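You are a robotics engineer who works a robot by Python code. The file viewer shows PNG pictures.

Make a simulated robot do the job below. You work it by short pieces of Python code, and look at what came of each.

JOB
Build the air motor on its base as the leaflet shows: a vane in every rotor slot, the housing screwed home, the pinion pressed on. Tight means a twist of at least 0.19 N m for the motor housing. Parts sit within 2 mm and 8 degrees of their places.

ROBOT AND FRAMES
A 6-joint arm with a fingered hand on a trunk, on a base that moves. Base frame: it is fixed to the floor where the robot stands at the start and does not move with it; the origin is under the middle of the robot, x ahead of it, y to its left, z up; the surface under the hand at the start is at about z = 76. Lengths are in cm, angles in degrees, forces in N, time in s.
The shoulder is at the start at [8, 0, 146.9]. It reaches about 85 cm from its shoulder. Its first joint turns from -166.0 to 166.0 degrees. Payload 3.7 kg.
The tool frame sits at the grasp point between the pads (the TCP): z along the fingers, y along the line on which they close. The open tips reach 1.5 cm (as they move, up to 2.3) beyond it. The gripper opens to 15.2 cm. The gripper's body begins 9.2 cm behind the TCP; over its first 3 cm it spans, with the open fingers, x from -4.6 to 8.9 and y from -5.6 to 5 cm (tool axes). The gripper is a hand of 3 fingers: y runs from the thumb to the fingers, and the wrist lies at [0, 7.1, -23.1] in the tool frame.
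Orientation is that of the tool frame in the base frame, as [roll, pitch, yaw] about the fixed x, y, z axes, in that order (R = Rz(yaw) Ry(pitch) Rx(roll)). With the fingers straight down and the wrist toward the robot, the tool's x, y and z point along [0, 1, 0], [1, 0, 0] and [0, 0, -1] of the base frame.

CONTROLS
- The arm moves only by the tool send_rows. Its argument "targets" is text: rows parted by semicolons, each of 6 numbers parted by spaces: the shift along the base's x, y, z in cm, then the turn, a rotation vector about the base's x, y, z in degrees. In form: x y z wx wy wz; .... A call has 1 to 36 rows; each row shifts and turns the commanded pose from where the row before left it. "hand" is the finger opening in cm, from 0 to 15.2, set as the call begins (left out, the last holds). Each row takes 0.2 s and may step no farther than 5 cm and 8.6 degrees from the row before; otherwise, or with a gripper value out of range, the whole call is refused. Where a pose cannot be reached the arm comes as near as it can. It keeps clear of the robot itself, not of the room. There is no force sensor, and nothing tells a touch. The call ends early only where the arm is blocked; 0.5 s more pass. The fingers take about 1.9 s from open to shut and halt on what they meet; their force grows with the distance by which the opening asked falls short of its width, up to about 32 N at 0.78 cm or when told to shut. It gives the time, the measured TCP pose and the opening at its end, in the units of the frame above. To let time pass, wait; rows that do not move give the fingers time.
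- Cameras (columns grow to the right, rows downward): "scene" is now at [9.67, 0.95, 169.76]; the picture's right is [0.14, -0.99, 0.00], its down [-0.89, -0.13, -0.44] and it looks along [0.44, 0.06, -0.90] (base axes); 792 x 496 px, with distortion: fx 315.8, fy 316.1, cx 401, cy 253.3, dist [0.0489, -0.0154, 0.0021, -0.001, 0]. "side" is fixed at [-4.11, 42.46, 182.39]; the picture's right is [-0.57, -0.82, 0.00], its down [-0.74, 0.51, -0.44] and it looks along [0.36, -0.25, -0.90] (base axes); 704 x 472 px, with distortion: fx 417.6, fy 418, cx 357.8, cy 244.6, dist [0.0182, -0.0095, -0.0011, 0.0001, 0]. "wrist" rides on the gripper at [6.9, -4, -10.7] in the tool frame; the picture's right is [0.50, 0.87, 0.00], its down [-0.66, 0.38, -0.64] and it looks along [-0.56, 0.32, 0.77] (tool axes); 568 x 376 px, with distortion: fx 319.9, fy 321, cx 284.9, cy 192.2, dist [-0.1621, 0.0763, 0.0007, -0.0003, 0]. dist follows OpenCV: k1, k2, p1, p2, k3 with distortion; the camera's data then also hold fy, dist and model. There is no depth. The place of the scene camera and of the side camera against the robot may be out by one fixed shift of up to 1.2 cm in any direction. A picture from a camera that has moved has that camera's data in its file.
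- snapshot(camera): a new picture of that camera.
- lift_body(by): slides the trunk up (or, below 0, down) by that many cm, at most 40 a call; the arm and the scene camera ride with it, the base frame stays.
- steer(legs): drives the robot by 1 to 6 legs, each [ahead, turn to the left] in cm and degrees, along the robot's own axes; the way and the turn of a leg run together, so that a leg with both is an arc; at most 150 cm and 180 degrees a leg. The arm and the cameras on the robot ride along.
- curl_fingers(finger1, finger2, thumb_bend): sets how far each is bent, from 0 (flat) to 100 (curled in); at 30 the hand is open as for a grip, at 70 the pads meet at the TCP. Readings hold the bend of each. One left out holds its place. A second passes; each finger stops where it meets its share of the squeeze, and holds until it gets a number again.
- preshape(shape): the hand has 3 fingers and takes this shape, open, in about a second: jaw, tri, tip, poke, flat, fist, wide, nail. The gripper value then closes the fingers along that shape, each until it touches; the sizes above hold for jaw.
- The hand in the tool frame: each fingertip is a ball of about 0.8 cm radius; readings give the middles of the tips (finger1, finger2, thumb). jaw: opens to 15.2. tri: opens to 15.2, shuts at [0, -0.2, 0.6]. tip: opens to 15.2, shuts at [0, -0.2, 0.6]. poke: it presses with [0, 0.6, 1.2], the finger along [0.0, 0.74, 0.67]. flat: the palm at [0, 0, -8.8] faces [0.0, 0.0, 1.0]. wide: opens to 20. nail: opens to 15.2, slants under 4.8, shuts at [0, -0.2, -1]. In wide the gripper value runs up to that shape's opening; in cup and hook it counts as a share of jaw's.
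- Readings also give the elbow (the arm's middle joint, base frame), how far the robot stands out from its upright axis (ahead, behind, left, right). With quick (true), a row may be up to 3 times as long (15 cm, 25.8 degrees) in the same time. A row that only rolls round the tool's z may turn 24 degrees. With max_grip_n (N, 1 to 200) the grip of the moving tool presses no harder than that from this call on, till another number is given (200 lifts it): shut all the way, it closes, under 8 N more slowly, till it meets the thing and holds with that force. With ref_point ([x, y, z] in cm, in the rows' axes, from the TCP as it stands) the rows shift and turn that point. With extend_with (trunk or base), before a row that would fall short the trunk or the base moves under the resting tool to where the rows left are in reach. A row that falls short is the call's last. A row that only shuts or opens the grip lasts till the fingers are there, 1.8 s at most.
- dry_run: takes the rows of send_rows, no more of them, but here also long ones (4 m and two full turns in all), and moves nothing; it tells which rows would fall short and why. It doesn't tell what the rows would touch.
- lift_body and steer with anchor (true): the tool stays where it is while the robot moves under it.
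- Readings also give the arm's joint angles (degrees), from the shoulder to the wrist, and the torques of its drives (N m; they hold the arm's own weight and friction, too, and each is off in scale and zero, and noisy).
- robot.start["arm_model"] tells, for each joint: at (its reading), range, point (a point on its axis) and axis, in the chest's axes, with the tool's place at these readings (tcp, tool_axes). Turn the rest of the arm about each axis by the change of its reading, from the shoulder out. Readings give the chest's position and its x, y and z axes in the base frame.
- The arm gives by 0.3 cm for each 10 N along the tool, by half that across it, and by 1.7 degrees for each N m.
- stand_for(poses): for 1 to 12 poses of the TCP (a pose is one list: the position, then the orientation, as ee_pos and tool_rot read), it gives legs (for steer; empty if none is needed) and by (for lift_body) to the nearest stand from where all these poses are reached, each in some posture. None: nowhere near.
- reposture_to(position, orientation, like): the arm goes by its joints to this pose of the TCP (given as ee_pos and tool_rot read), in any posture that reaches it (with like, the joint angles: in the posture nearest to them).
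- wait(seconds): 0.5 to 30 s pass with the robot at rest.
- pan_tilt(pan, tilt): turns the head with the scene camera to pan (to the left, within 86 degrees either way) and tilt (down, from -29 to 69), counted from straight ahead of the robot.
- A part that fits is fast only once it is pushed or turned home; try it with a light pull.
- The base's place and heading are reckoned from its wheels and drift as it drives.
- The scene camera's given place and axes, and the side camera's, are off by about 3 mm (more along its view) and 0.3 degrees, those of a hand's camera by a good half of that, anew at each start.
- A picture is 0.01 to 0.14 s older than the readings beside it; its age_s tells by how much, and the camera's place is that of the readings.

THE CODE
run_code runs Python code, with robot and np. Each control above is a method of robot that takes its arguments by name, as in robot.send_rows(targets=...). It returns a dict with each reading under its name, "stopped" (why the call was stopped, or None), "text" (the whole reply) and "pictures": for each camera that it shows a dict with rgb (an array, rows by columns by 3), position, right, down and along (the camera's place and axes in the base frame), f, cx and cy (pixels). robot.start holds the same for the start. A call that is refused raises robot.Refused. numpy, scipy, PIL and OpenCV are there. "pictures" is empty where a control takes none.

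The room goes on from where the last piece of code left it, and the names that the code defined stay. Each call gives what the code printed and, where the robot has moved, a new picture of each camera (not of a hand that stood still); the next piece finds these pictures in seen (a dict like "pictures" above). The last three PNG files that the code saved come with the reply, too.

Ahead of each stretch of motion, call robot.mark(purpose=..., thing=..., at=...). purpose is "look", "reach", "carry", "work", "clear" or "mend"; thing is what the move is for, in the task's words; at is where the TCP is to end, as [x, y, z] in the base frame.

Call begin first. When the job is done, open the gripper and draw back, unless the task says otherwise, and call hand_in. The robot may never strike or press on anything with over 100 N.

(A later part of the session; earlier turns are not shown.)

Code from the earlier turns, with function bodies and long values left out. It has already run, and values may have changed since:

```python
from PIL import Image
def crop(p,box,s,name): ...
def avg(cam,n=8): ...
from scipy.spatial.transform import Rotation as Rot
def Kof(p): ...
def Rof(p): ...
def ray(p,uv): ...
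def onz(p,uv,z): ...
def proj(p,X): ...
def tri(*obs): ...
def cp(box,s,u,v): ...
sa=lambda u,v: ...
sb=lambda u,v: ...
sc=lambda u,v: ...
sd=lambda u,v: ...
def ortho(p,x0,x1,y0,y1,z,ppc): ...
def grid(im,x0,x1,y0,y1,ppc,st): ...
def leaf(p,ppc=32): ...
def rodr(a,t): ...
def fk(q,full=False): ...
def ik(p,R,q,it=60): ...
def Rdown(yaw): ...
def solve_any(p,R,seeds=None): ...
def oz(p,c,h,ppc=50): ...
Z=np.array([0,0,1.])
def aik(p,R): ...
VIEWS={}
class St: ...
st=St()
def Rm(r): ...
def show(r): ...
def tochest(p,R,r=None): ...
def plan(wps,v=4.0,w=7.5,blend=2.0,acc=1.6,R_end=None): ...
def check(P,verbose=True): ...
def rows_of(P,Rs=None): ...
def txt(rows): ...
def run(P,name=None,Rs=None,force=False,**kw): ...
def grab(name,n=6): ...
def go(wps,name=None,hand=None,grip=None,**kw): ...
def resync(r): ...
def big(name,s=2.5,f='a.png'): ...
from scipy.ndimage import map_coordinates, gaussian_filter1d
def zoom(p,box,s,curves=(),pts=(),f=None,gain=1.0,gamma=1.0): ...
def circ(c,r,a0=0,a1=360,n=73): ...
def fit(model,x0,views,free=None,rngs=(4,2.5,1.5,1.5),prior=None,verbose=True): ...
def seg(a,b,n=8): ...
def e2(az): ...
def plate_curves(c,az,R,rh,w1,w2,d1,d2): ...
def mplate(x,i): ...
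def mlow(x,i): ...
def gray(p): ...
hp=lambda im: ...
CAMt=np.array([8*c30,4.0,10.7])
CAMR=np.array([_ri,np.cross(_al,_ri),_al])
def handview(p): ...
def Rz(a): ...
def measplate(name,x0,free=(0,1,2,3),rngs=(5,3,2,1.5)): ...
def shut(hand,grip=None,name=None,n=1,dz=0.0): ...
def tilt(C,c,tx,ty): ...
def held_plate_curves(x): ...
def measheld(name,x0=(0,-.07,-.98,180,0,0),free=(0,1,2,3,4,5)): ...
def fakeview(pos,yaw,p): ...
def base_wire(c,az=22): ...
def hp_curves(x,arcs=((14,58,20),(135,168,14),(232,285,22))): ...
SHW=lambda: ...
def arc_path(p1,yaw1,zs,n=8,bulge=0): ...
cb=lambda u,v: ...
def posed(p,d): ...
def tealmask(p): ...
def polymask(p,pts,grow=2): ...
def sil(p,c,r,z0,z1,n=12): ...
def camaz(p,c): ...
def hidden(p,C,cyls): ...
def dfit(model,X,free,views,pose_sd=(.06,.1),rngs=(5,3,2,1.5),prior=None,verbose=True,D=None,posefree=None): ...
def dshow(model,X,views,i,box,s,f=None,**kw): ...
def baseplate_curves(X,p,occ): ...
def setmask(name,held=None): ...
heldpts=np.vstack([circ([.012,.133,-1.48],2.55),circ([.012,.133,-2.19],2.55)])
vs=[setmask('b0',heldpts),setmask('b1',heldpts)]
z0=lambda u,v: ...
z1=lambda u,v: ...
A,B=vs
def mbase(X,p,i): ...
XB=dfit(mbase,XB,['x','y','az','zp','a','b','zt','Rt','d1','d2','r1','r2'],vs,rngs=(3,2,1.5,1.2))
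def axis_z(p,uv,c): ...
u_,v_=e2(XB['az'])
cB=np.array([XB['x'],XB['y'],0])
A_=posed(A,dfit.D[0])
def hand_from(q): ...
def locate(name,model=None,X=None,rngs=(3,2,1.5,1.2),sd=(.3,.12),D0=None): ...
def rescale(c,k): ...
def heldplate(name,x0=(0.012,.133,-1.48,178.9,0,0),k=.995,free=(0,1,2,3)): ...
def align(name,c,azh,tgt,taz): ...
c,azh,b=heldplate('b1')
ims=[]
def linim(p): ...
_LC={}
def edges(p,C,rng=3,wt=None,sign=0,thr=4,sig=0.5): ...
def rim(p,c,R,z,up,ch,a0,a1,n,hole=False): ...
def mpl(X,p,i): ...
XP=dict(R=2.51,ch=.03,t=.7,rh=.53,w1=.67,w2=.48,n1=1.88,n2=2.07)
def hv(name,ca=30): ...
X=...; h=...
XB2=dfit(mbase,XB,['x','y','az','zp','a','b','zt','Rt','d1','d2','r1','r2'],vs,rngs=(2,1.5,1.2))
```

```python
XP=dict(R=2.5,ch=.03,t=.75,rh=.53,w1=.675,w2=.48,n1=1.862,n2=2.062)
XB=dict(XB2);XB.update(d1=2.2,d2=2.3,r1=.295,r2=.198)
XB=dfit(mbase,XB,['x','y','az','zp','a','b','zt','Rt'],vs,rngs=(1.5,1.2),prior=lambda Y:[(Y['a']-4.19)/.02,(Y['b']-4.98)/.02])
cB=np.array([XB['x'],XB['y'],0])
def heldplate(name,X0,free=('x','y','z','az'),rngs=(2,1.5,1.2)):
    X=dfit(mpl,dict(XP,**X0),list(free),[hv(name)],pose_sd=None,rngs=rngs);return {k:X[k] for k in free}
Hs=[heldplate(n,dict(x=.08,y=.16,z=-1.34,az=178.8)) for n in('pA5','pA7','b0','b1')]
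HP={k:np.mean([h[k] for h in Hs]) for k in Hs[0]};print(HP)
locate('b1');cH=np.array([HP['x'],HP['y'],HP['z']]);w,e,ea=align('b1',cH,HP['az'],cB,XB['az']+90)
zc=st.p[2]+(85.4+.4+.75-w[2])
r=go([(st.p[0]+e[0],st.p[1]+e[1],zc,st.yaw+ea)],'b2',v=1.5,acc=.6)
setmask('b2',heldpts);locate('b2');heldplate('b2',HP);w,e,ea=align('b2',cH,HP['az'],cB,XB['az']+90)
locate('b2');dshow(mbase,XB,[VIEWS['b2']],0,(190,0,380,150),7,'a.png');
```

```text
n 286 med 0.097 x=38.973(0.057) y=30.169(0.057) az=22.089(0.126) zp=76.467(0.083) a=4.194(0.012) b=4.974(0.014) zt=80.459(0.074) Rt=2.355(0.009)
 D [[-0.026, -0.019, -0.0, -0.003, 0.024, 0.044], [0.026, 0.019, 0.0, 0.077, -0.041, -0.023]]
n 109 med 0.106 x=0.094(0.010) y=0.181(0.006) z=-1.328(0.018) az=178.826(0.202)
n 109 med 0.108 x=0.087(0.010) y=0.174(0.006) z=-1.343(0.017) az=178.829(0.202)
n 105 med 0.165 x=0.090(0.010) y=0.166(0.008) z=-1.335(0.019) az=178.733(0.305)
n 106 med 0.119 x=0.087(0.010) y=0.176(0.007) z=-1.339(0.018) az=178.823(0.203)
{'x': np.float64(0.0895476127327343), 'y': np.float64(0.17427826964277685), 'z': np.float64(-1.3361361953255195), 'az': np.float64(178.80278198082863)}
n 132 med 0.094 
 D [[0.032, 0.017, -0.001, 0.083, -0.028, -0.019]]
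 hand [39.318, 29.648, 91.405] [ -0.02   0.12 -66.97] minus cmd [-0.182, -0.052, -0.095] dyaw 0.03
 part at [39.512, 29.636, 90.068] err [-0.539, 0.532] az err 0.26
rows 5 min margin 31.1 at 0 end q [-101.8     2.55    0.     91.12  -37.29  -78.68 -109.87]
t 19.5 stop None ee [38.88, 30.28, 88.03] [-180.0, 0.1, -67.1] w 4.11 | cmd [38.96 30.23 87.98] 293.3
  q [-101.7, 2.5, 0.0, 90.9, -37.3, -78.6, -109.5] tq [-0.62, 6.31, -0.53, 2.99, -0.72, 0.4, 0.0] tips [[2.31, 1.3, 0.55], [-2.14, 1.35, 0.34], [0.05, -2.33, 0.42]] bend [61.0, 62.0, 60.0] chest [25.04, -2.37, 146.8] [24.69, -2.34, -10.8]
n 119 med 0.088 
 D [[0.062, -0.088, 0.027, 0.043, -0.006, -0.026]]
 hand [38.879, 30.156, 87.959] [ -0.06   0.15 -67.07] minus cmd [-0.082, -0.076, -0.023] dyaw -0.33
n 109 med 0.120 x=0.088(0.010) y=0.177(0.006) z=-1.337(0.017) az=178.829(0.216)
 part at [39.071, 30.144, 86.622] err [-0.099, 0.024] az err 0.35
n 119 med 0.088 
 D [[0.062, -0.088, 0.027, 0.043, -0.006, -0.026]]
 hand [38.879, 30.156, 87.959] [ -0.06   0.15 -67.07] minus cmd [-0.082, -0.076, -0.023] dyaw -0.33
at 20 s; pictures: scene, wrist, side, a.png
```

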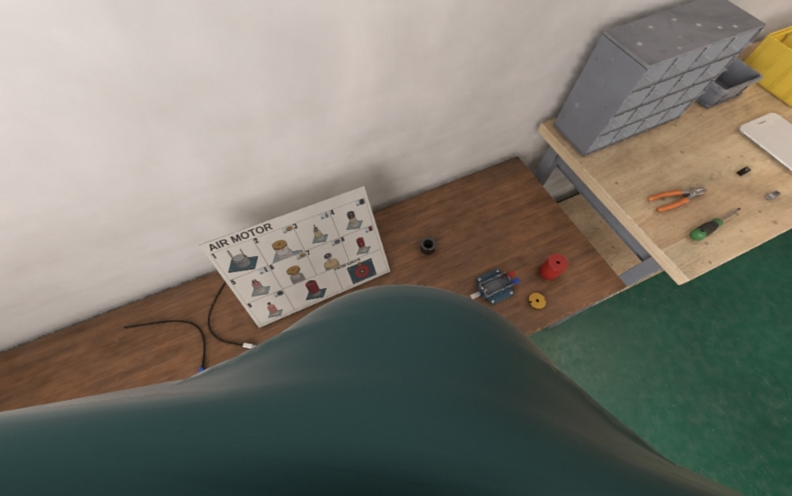

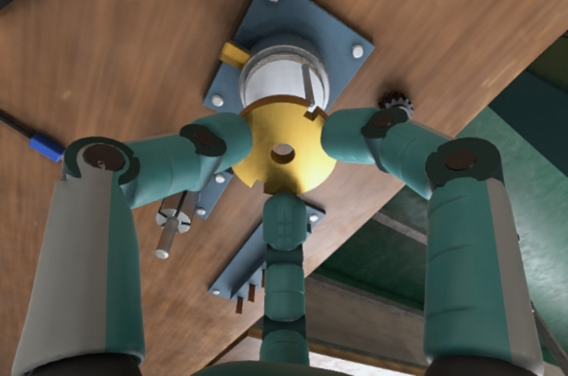

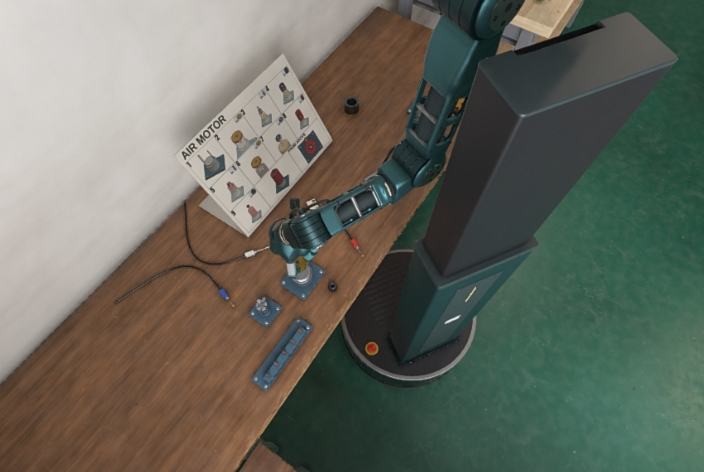

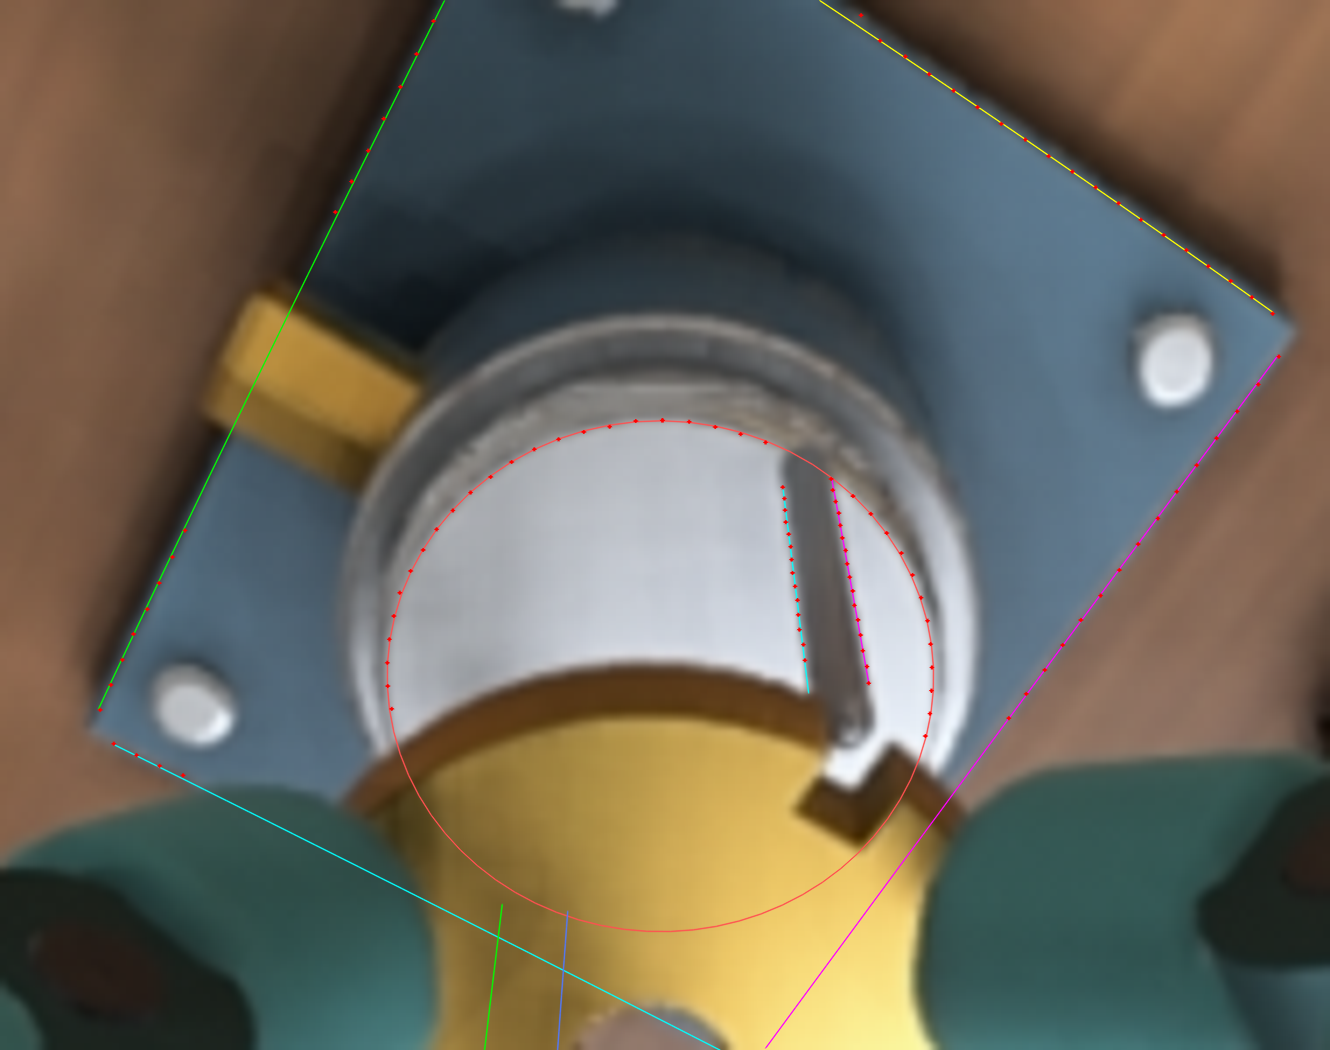

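```python
def step(name,dz,gain=1.0,n=2,extra=(0,0),**kw):
    t=np.array([st.p[0]+gain*e[0]+extra[0],st.p[1]+gain*e[1]+extra[1],st.p[2]+dz,st.yaw+gain*ea]);s=np.r_[st.p,st.yaw]
    P=np.array([np.r_[(s+(t-s)*min(1,2*(k+1)/n))[:2],(s+(t-s)*(k+1)/n)[2],(s+(t-s)*min(1,2*(k+1)/n))[3]] for k in range(n)])
    return run(P,name,**kw)
def plate_state(name):
    global w,e,ea
    setmask(name,heldpts);locate(name);h=heldplate(name,dict(HP,tx=0,ty=0),free=('x','y','z','az','tx','ty'));h=heldplate(name,HP);w,e,ea=align(name,np.array([h['x'],h['y'],h['z']]),h['az'],cB,XB['az']+90)
step('b3',-.35);plate_state('b3');zoom(VIEWS['b3'],(225,60,345,200),7,f='a.png');
```

```text
rows 2 min margin 36.8 at 0 end q [-101.93    2.56    0.     90.35  -37.33  -77.94 -109.58]
t 20.4 stop None ee [38.73, 30.31, 87.67] [-180.0, 0.1, -66.5] w 4.11 | cmd [38.86 30.26 87.63] 293.6
  q [-101.8, 2.5, 0.0, 90.1, -37.3, -77.7, -109.3] tq [-0.23, 5.99, -0.45, 2.98, -0.63, 0.46, 0.0] tips [[2.31, 1.3, 0.55], [-2.14, 1.35, 0.34], [0.05, -2.33, 0.42]] bend [61.0, 62.0, 60.0] chest [25.04, -2.38, 146.8] [24.69, -2.34, -10.8]
n 117 med 0.091 
 D [[0.129, -0.066, -0.002, 0.012, -0.015, -0.033]]
 hand [38.761, 30.167, 87.584] [ -0.05   0.18 -66.57] minus cmd [-0.101, -0.089, -0.048] dyaw -0.18
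n 109 med 0.108 x=0.095(0.015) y=0.182(0.009) z=-1.317(0.032) az=178.949(0.263) tx=0.009(0.383) ty=-0.438(0.482)
n 109 med 0.104 x=0.088(0.010) y=0.176(0.006) z=-1.337(0.017) az=178.808(0.209)
 part at [38.955, 30.159, 86.246] err [0.018, 0.009] az err -0.15
at 20 s; pictures: scene, wrist, side, a.png
```

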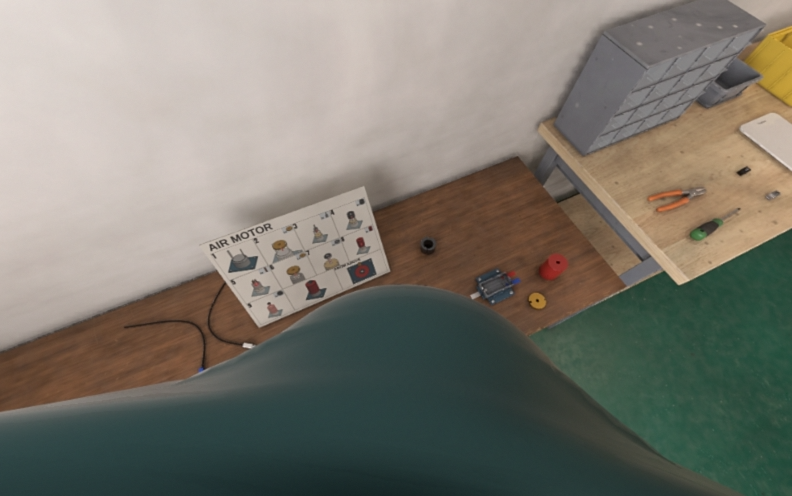

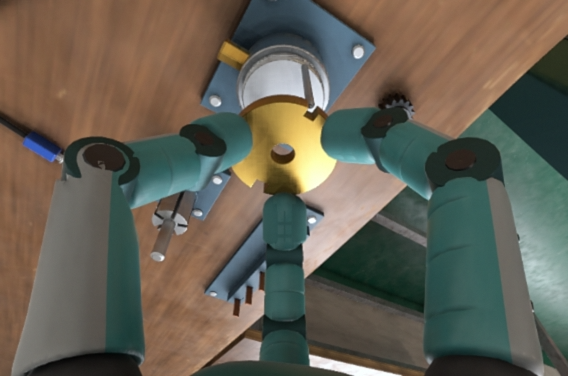

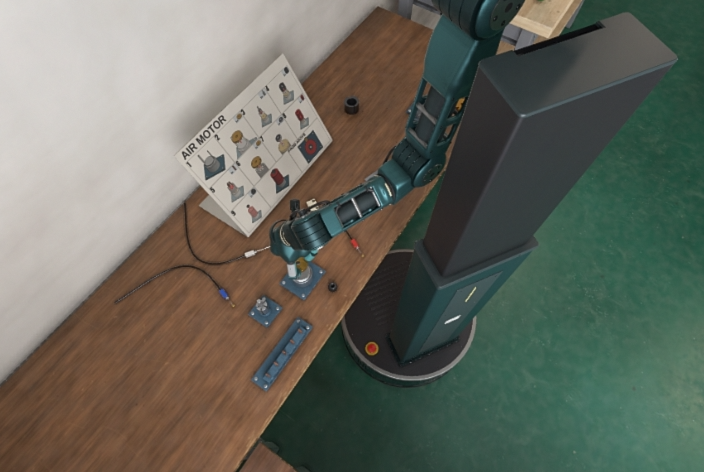

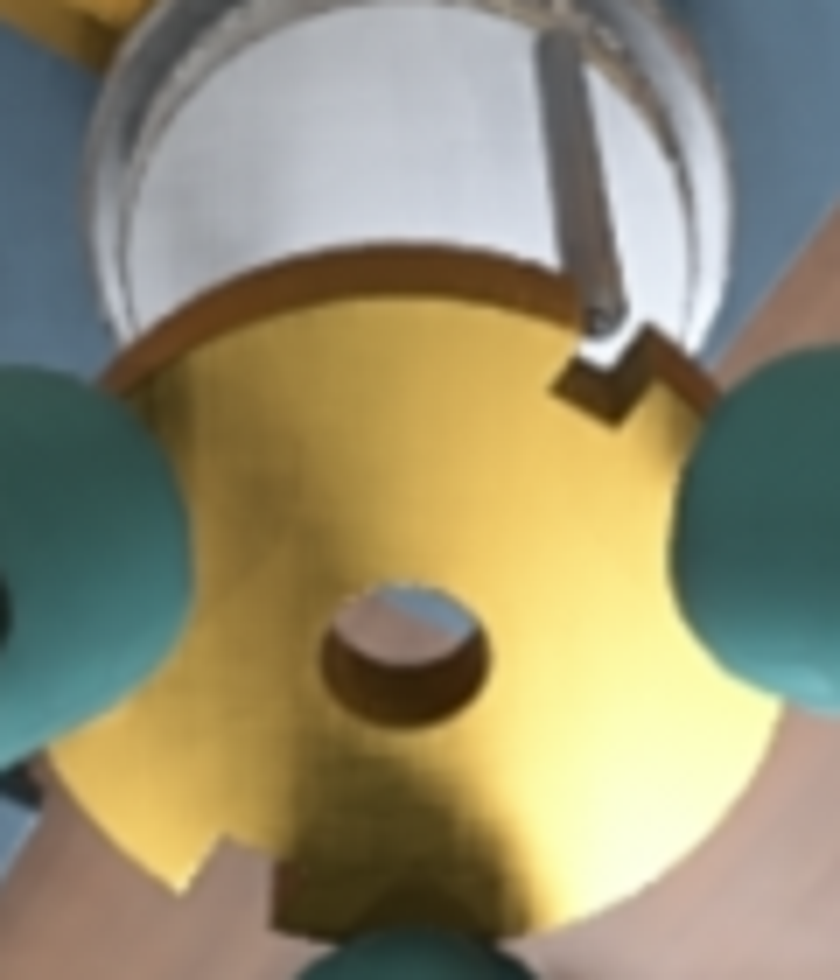

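```python
step('b4',-.6,gain=.7,n=4);plate_state('b4');zoom(VIEWS['b4'],(225,60,345,200),7,f='a.png');
```

```text
rows 4 min margin 37.3 at 0 end q [-101.92    2.7     0.     88.87  -37.54  -76.94 -108.67]
t 21.5 stop None ee [38.81, 30.32, 86.99] [-180.0, 0.1, -66.5] w 4.11 | cmd [38.87 30.26 87.03] 293.5
  q [-101.9, 2.7, 0.0, 88.6, -37.6, -76.7, -108.3] tq [-0.79, 6.36, -0.35, 3.01, -0.23, 0.47, 0.05] tips [[2.31, 1.3, 0.55], [-2.14, 1.35, 0.34], [0.05, -2.33, 0.42]] bend [61.0, 62.0, 60.0] chest [25.07, -2.39, 146.8] [24.69, -2.34, -10.8]
n 106 med 0.087 
 D [[0.038, -0.127, -0.082, 0.03, -0.017, 0.013]]
 hand [38.757, 30.196, 86.982] [  0.03   0.13 -66.67] minus cmd [-0.117, -0.066, -0.05] dyaw -0.18
n 108 med 0.117 x=0.097(0.015) y=0.192(0.010) z=-1.312(0.033) az=178.908(0.250) tx=-0.133(0.376) ty=-0.647(0.495)
n 109 med 0.125 x=0.090(0.010) y=0.182(0.006) z=-1.339(0.017) az=178.725(0.190)
 part at [38.959, 30.189, 85.643] err [0.014, -0.02] az err 0.03
at 22 s; pictures: scene, wrist, side, a.png
```

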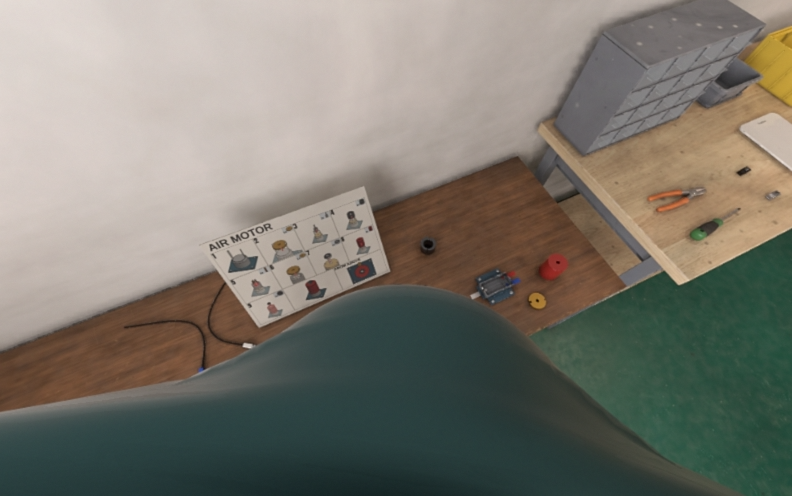

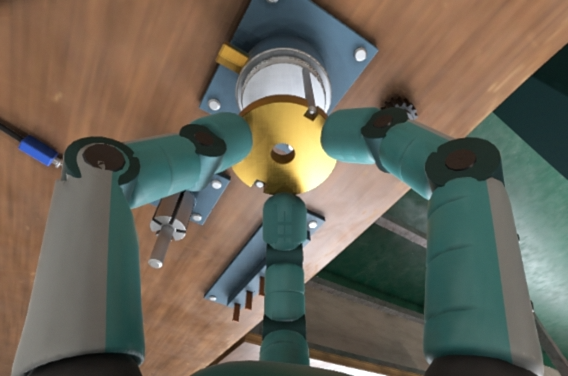

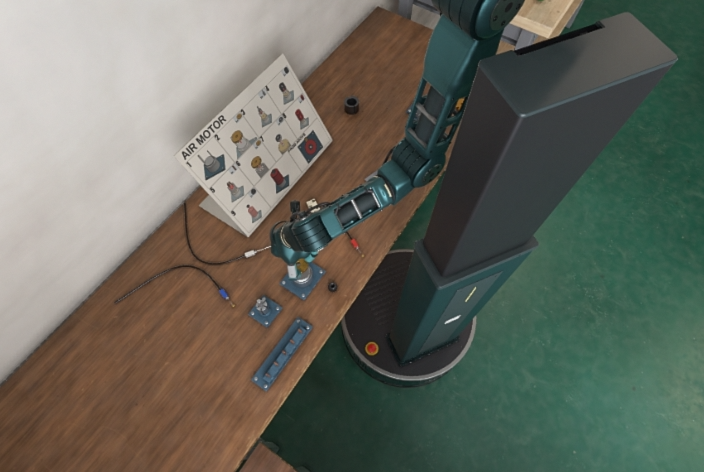

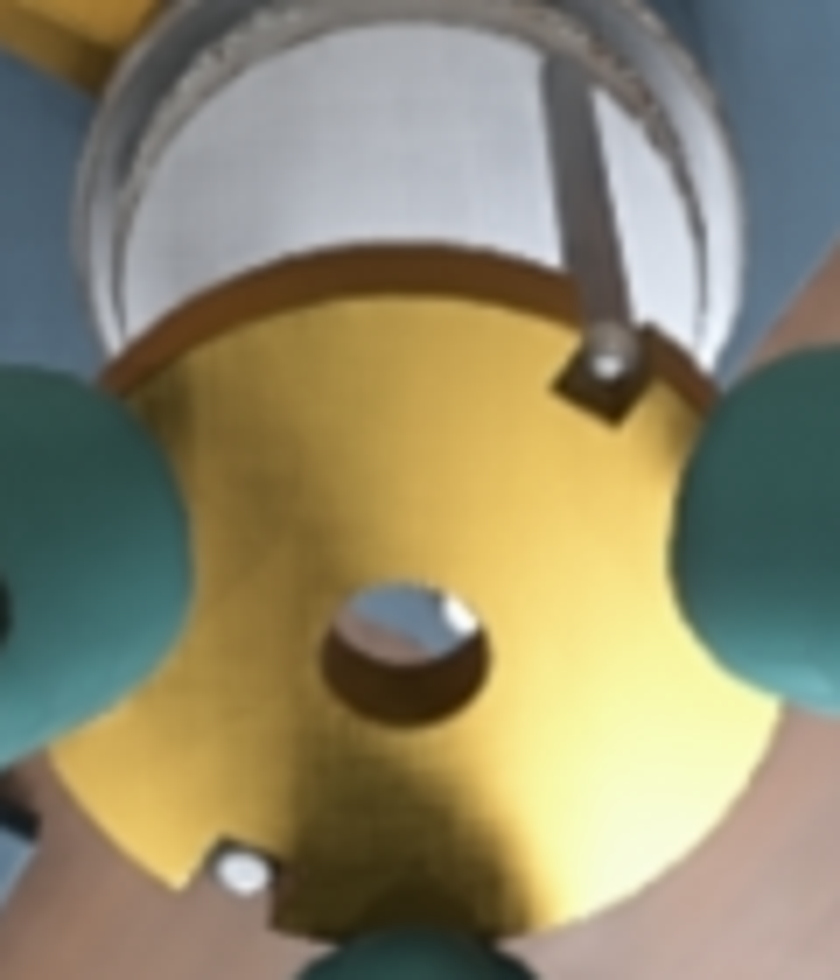

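```python
r=go([(st.p[0]+e[0],st.p[1]+e[1],st.p[2]-4.3,st.yaw)],'b5',v=.55,acc=.25)
plate_state('b5');big('b5')
```

```text
rows 10 min margin 38.3 at 0 end q [-101.94    4.13    0.     77.61  -39.41  -69.25 -102.28]
t 24.0 stop None ee [38.81, 30.23, 82.56] [-180.0, 0.1, -66.5] w 4.11 | cmd [38.89 30.24 82.73] 293.5
  q [-101.9, 4.1, 0.0, 77.2, -39.5, -68.9, -101.9] tq [-0.04, 6.44, -0.44, 2.84, -0.47, 0.28, -0.08] tips [[2.31, 1.3, 0.55], [-2.14, 1.35, 0.34], [0.05, -2.33, 0.42]] bend [61.0, 62.0, 60.0] chest [25.06, -2.37, 146.8] [24.69, -2.34, -10.8]
n 49 med 0.074 
 D [[0.04, -0.137, -0.206, 0.05, -0.07, 0.033]]
 hand [38.729, 30.163, 82.612] [  0.01   0.16 -66.61] minus cmd [-0.159, -0.079, -0.12] dyaw -0.12
n 97 med 0.079 x=0.077(0.016) y=0.189(0.010) z=-1.360(0.032) az=178.599(0.277) tx=-0.222(0.407) ty=-0.216(0.477)
n 98 med 0.083 x=0.079(0.010) y=0.185(0.007) z=-1.362(0.018) az=178.573(0.234)
 part at [38.929, 30.167, 81.25] err [0.044, 0.001] az err 0.13
at 24 s; pictures: scene, wrist, side, a.png
```

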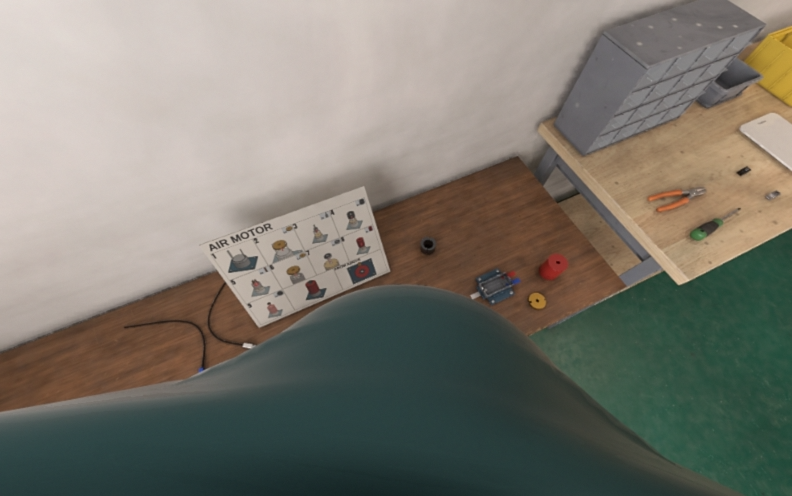

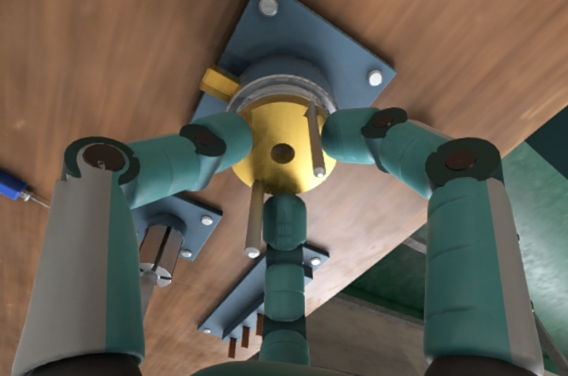

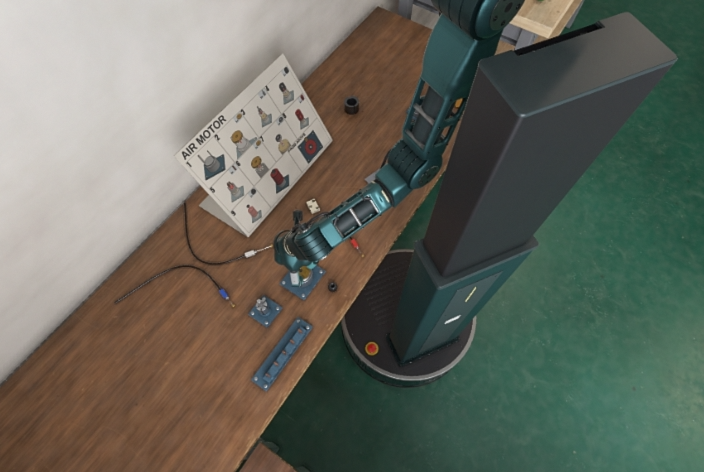

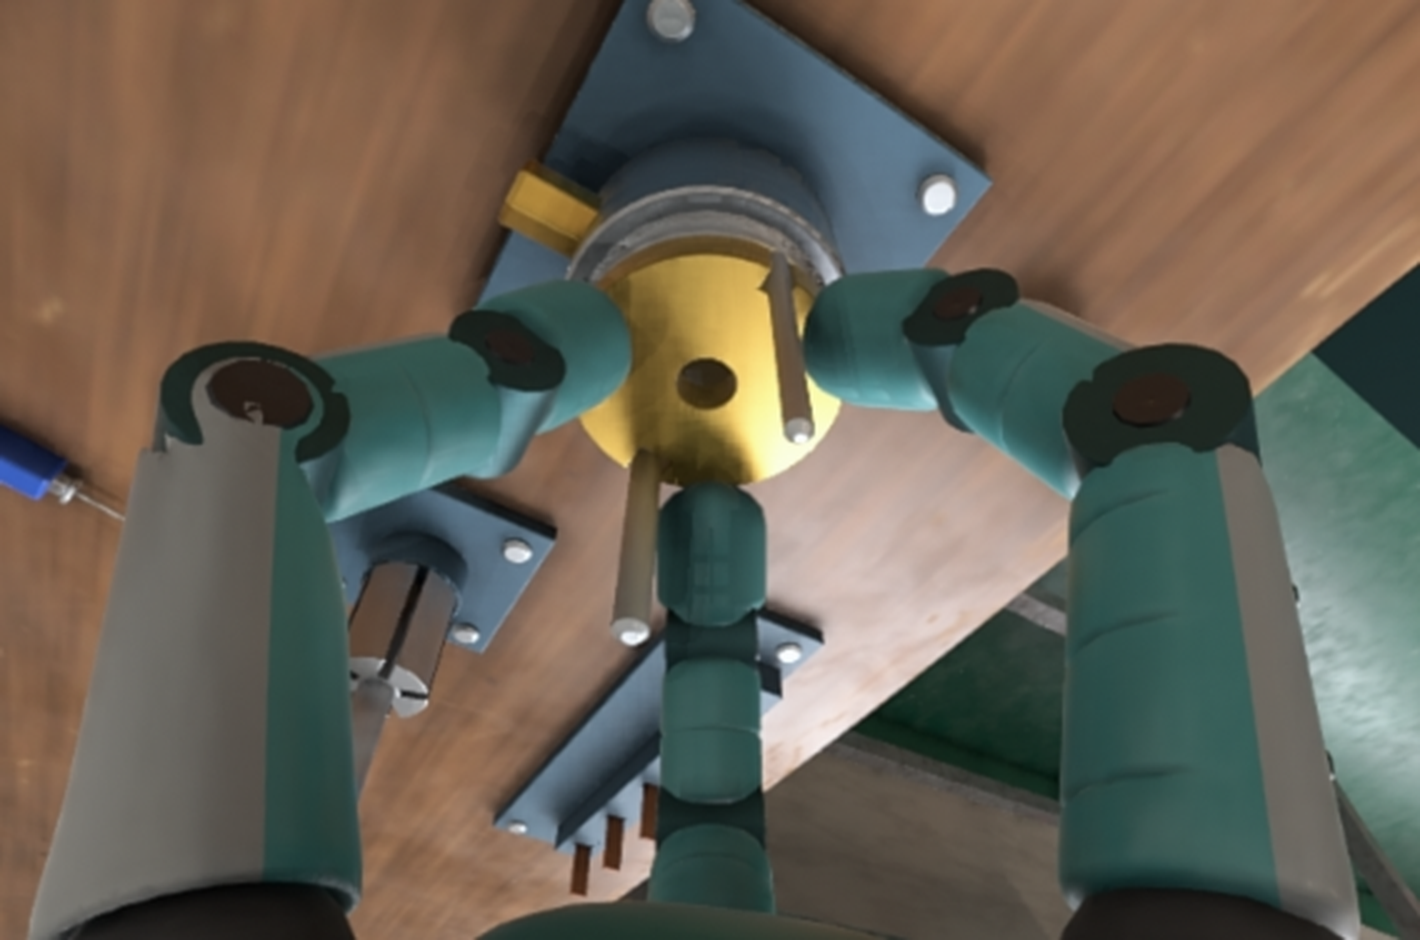

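```python
def cview(name):
    p=VIEWS[name];q=dict(p['q']);q['mask']=p['mask'];return q
def mrot(X,p,i):
    c=np.array([X['x'],X['y'],0]);ca=camaz(p,c);zt=X['zt'];R=X['R'];o=[]
    sh=[(c[0],c[1],X['rs']+.1,zt+.05,X['zs'])]
    o+=[(C,dict(thr=2.5)) for C in sil(p,c,R,X['zb']+.4,zt-.3,14)]
    o+=[(C,dict(thr=2.5)) for C in sil(p,c,X['rs'],zt+1.0,X['zs']-.4,14)]
    o.append((circ(c+[0,0,zt],R-.03,0,355,60),dict(thr=5,occ=sh)))
    o.append((circ(c+[0,0,X['zb']],R,np.round(ca/5)*5-50,np.round(ca/5)*5+50,14),dict(thr=3)))
    o.append((circ(c+[0,0,X['zs']],X['rt'],np.round(ca/5)*5+130,np.round(ca/5)*5+230,8),dict(thr=4)))
    for k in range(5):
        u,v=e2(X['az']+72*k)
        for s in(1,-1):
            o.append((seg(c+[0,0,zt]+u*(X['ri']+.1)+s*v*X['w']/2,c+[0,0,zt]+u*(R-.12)+s*v*X['w']/2,5),dict(thr=6,occ=sh,wt=(.33,.33,.33),sign=0)))
    return o
rv=[cview(n) for n in('b0','b2','b3','b4','b5')]
XR=dict(x=36.4,y=43.15,zt=81.2,zb=77.7,R=1.3,rs=.5,zs=84.4,rt=.42,az=-68,ri=.55,w=.24)
dfit.D=np.zeros((5,6));dfit.obs=[[]]*5
def around(p,X,h): 
    u,v=proj(p,np.array(X)).round().astype(int);return (u-h,v-h,u+h,v+h)
ims=[dshow(mrot,XR,rv,i,around(rv[i],[36.4,43.15,81],45),7) for i in(0,1,3,4)]
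Image.fromarray(np.vstack([np.hstack(ims[:2]),np.hstack(ims[2:])])).save('a.png')
```

```text
at 24 s; pictures: a.png
```

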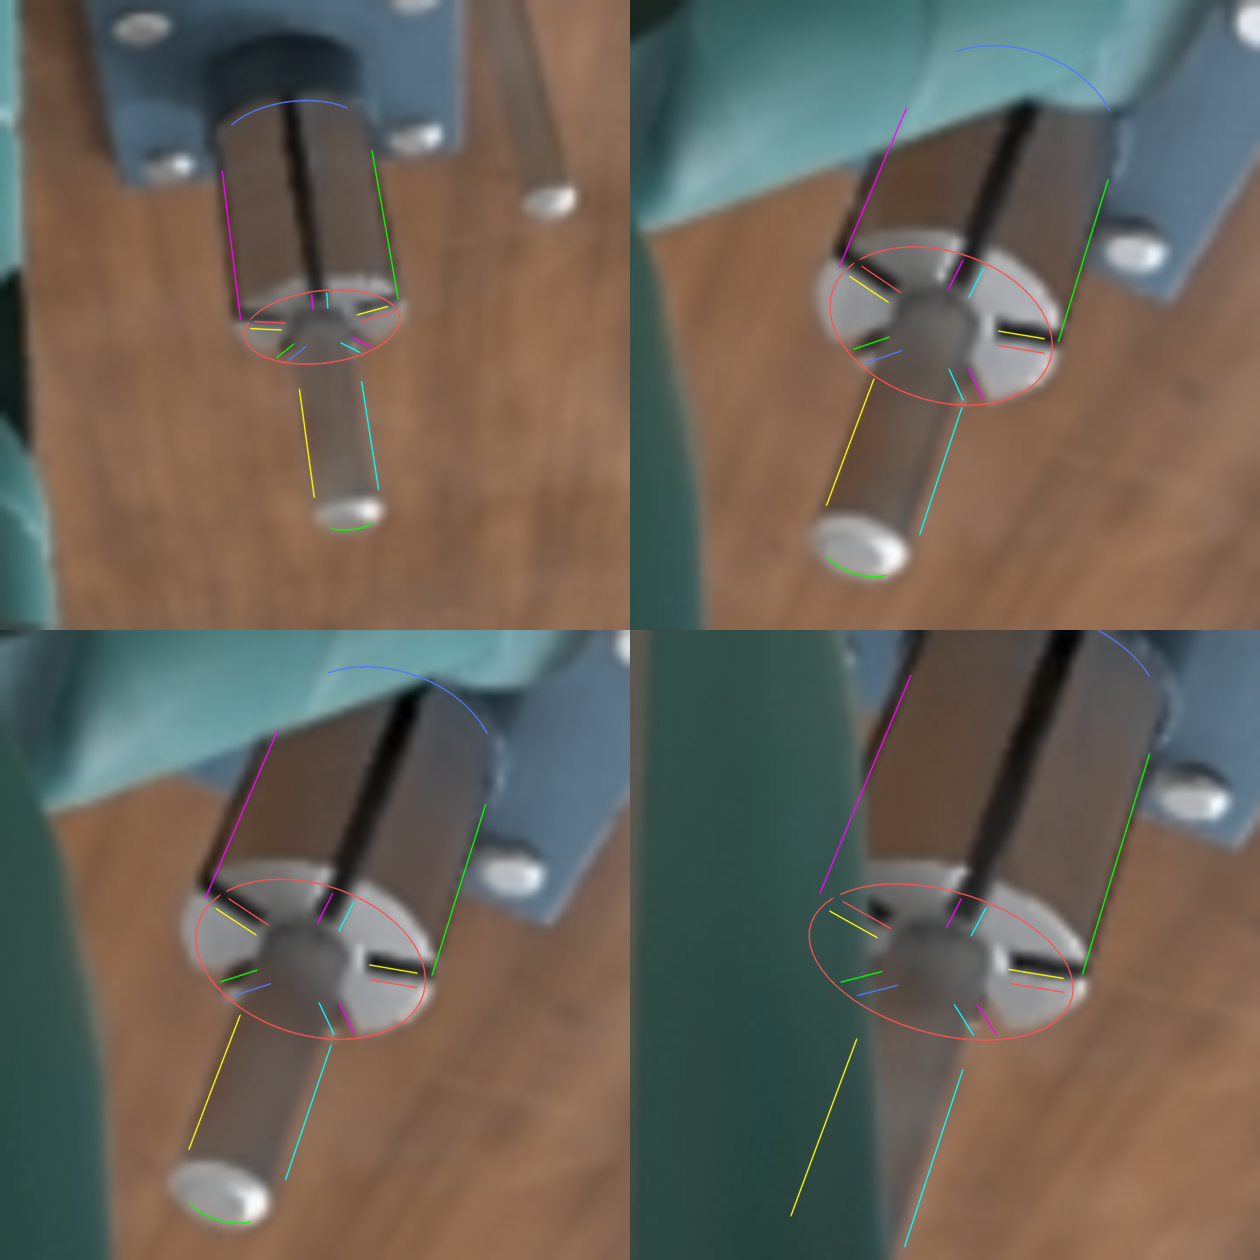

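```python
XR.update(R=1.39,zt=81.08,zb=77.65,ri=.62,w=.28,x=36.42,y=43.17)
XR=dfit(mrot,XR,['x','y','zt','zb','R','rs','zs','az','w'],rv[:4],pose_sd=(.03,.05),rngs=(2,1.5,1.2))
robot.mark(purpose='clear',thing='first end plate',at=[38.9,30.2,88.5])
P=np.vstack([[[*st.p,st.yaw]]*2,plan([(st.p[0],st.p[1],88.3,st.yaw)],v=2.2,acc=.9)])
r=run(P,'b6',hand=6.0)
big('b6')
```

```text
n 556 med 0.147 x=36.382(0.068) y=43.329(0.137) zt=80.927(0.120) zb=77.587(0.137) R=1.429(0.011) rs=0.494(0.006) zs=84.322(0.095) az=-68.231(0.289) w=0.346(0.011)
 D [[0.01, 0.004, -0.001, 0.005, -0.015, -0.018], [-0.0, 0.002, 0.004, 0.008, -0.007, -0.001], [-0.002, -0.001, -0.001, 0.002, -0.007, 0.003], [-0.008, -0.005, -0.002, -0.002, -0.004, 0.008]]
rows 7 min margin 35.8 at 6 end q [-101.93    2.48    0.     91.9   -37.18  -79.17 -110.41]
t 26.3 stop None ee [38.84, 30.24, 88.18] [-180.0, 0.1, -66.4] w 6.12 | cmd [38.89 30.24 88.3 ] 293.5
  q [-101.9, 2.4, 0.0, 91.5, -37.2, -78.7, -110.0] tq [-0.12, 6.15, -0.39, 2.73, -0.54, 0.22, -0.06] tips [[3.33, 1.85, 0.66], [-3.25, 1.94, 0.66], [-0.03, -3.87, 0.66]] bend [54.0, 54.0, 54.0] chest [25.03, -2.4, 146.8] [24.69, -2.34, -10.8]
at 26 s; pictures: scene, wrist, side, a.png
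```

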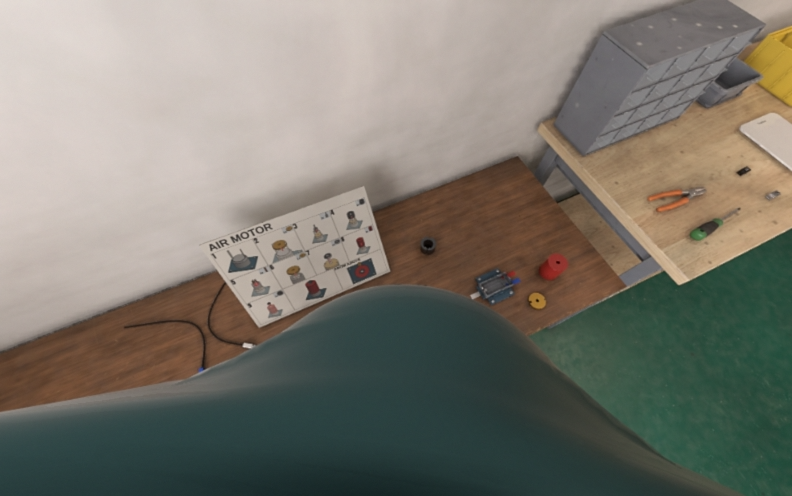

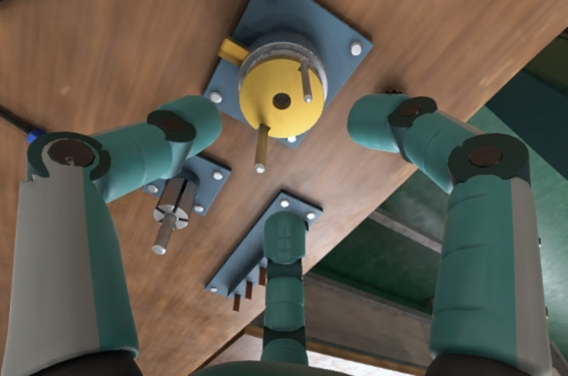

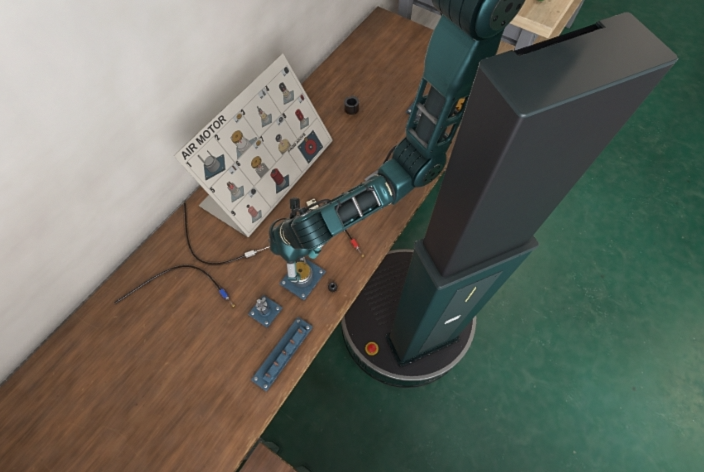

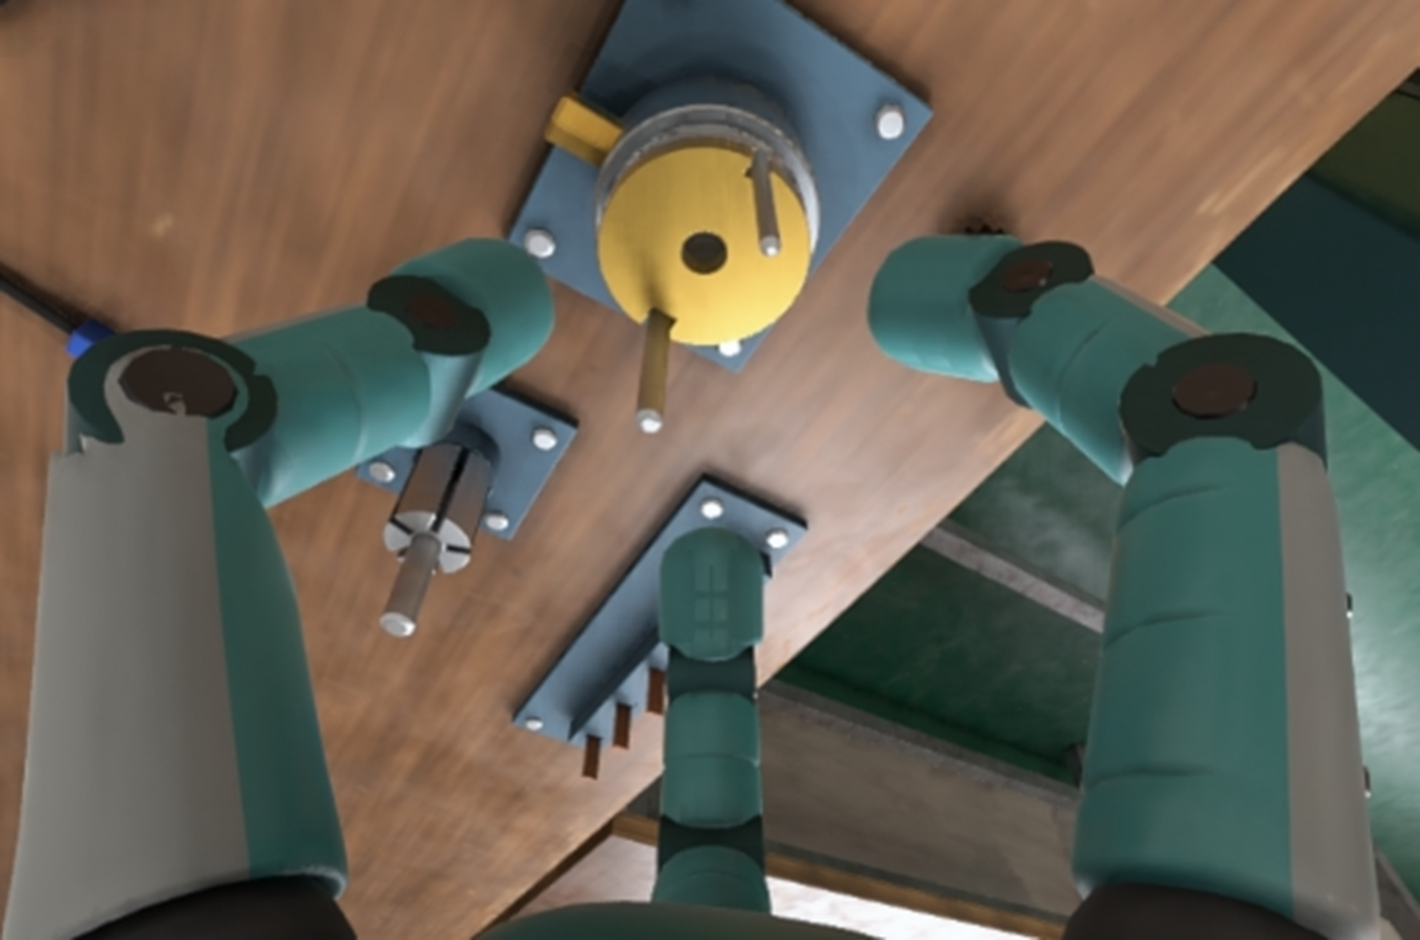

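```python
def pin_curves(X,p,z0,occ=None):
    u,v=e2(X['az']);c=np.array([X['x'],X['y'],0]);o=[]
    for pc,r in((c+v*X['d1'],X['r1']),(c-v*X['d2'],X['r2'])):
        o+=[(C,dict(thr=3,occ=occ)) for C in sil(p,pc,r,z0,85.05,16)]
    return o
def mbase1(X,p,i):
    u,v=e2(X['az']);c=np.array([X['x'],X['y'],0]);ca=np.round(camaz(p,c)/5)*5;z1=X['z1']
    p1_=c+v*X['d1'];p2_=c-v*X['d2'];inl=c+u*3.8;pins=[(*p1_[:2],.42,z1-.1,85.6),(*p2_[:2],.32,z1-.1,85.6)]
    occ=[(c[0],c[1],3.0,76,80),(c[0],c[1],2.65,76,z1+.1),(inl[0],inl[1],1.3,77,79.2)]+pins
    o=baseplate_curves(X,p,occ)+pin_curves(X,p,z1+.3)
    cp_=c+[X['px'],X['py'],z1]
    o.append((rim(p,cp_,2.5,z1,1,.03,ca+85,ca+275,50),dict(thr=4,occ=pins)))
    o.append((circ(cp_-[0,0,.015],2.485,ca-75,ca+75,40),dict(thr=4,occ=pins,wt=(.5,.5,-.3))))
    o.append((circ(cp_-[0,0,.015],.545,0,345,24),dict(thr=4,occ=pins)))
    return o
XB.update(z1=81.22,px=0,py=0)
setmask('b6');XB=dfit(mbase1,XB,['z1','px','py'],[VIEWS['b6']],pose_sd=(.3,.12),rngs=(3,2,1.5,1.2));locate('b6',mbase1)
dshow(mbase1,XB,[VIEWS['b6']],0,(190,0,380,180),6,'a.png')
robot.mark(purpose='reach',thing='rotor',at=[36.4,43.3,83.9])
r=go([(37.6,38,88.3,310),(36.5,43.3,86.9,320)],'r0',hand=4.5,v=3.5,blend=4);big('r0',f='b.png')
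```

```text
n 232 med 0.091 z1=81.145(0.039) px=-0.057(0.015) py=0.077(0.012)
 D [[0.078, -0.132, 0.01, 0.089, -0.107, 0.053]]
n 232 med 0.091 
 D [[0.078, -0.132, 0.01, 0.089, -0.107, 0.053]]
 hand [38.673, 30.15, 88.138] [  0.02   0.16 -66.45] minus cmd [-0.215, -0.092, -0.162] dyaw 0.05
rows 6 min margin 37.4 at 0 end q [-102.28   22.45    0.     60.59  -31.13  -55.09 -127.03]
t 28.0 stop None ee [36.33, 43.34, 86.73] [179.5, -0.1, -39.9] w 4.43 | cmd [36.5 43.3 86.9] 320.0
  q [-102.4, 22.8, 0.0, 59.5, -31.1, -54.7, -126.9] tq [0.02, 10.2, -0.43, 2.75, -0.35, 0.56, -0.04] tips [[2.61, 1.46, 0.63], [-2.73, 1.47, 0.55], [-0.02, -3.09, 0.62]] bend [58.0, 58.0, 59.0] chest [25.03, -2.41, 146.8] [24.69, -2.34, -10.8]
at 28 s; pictures: scene, wrist, side, a.png, b.png
```

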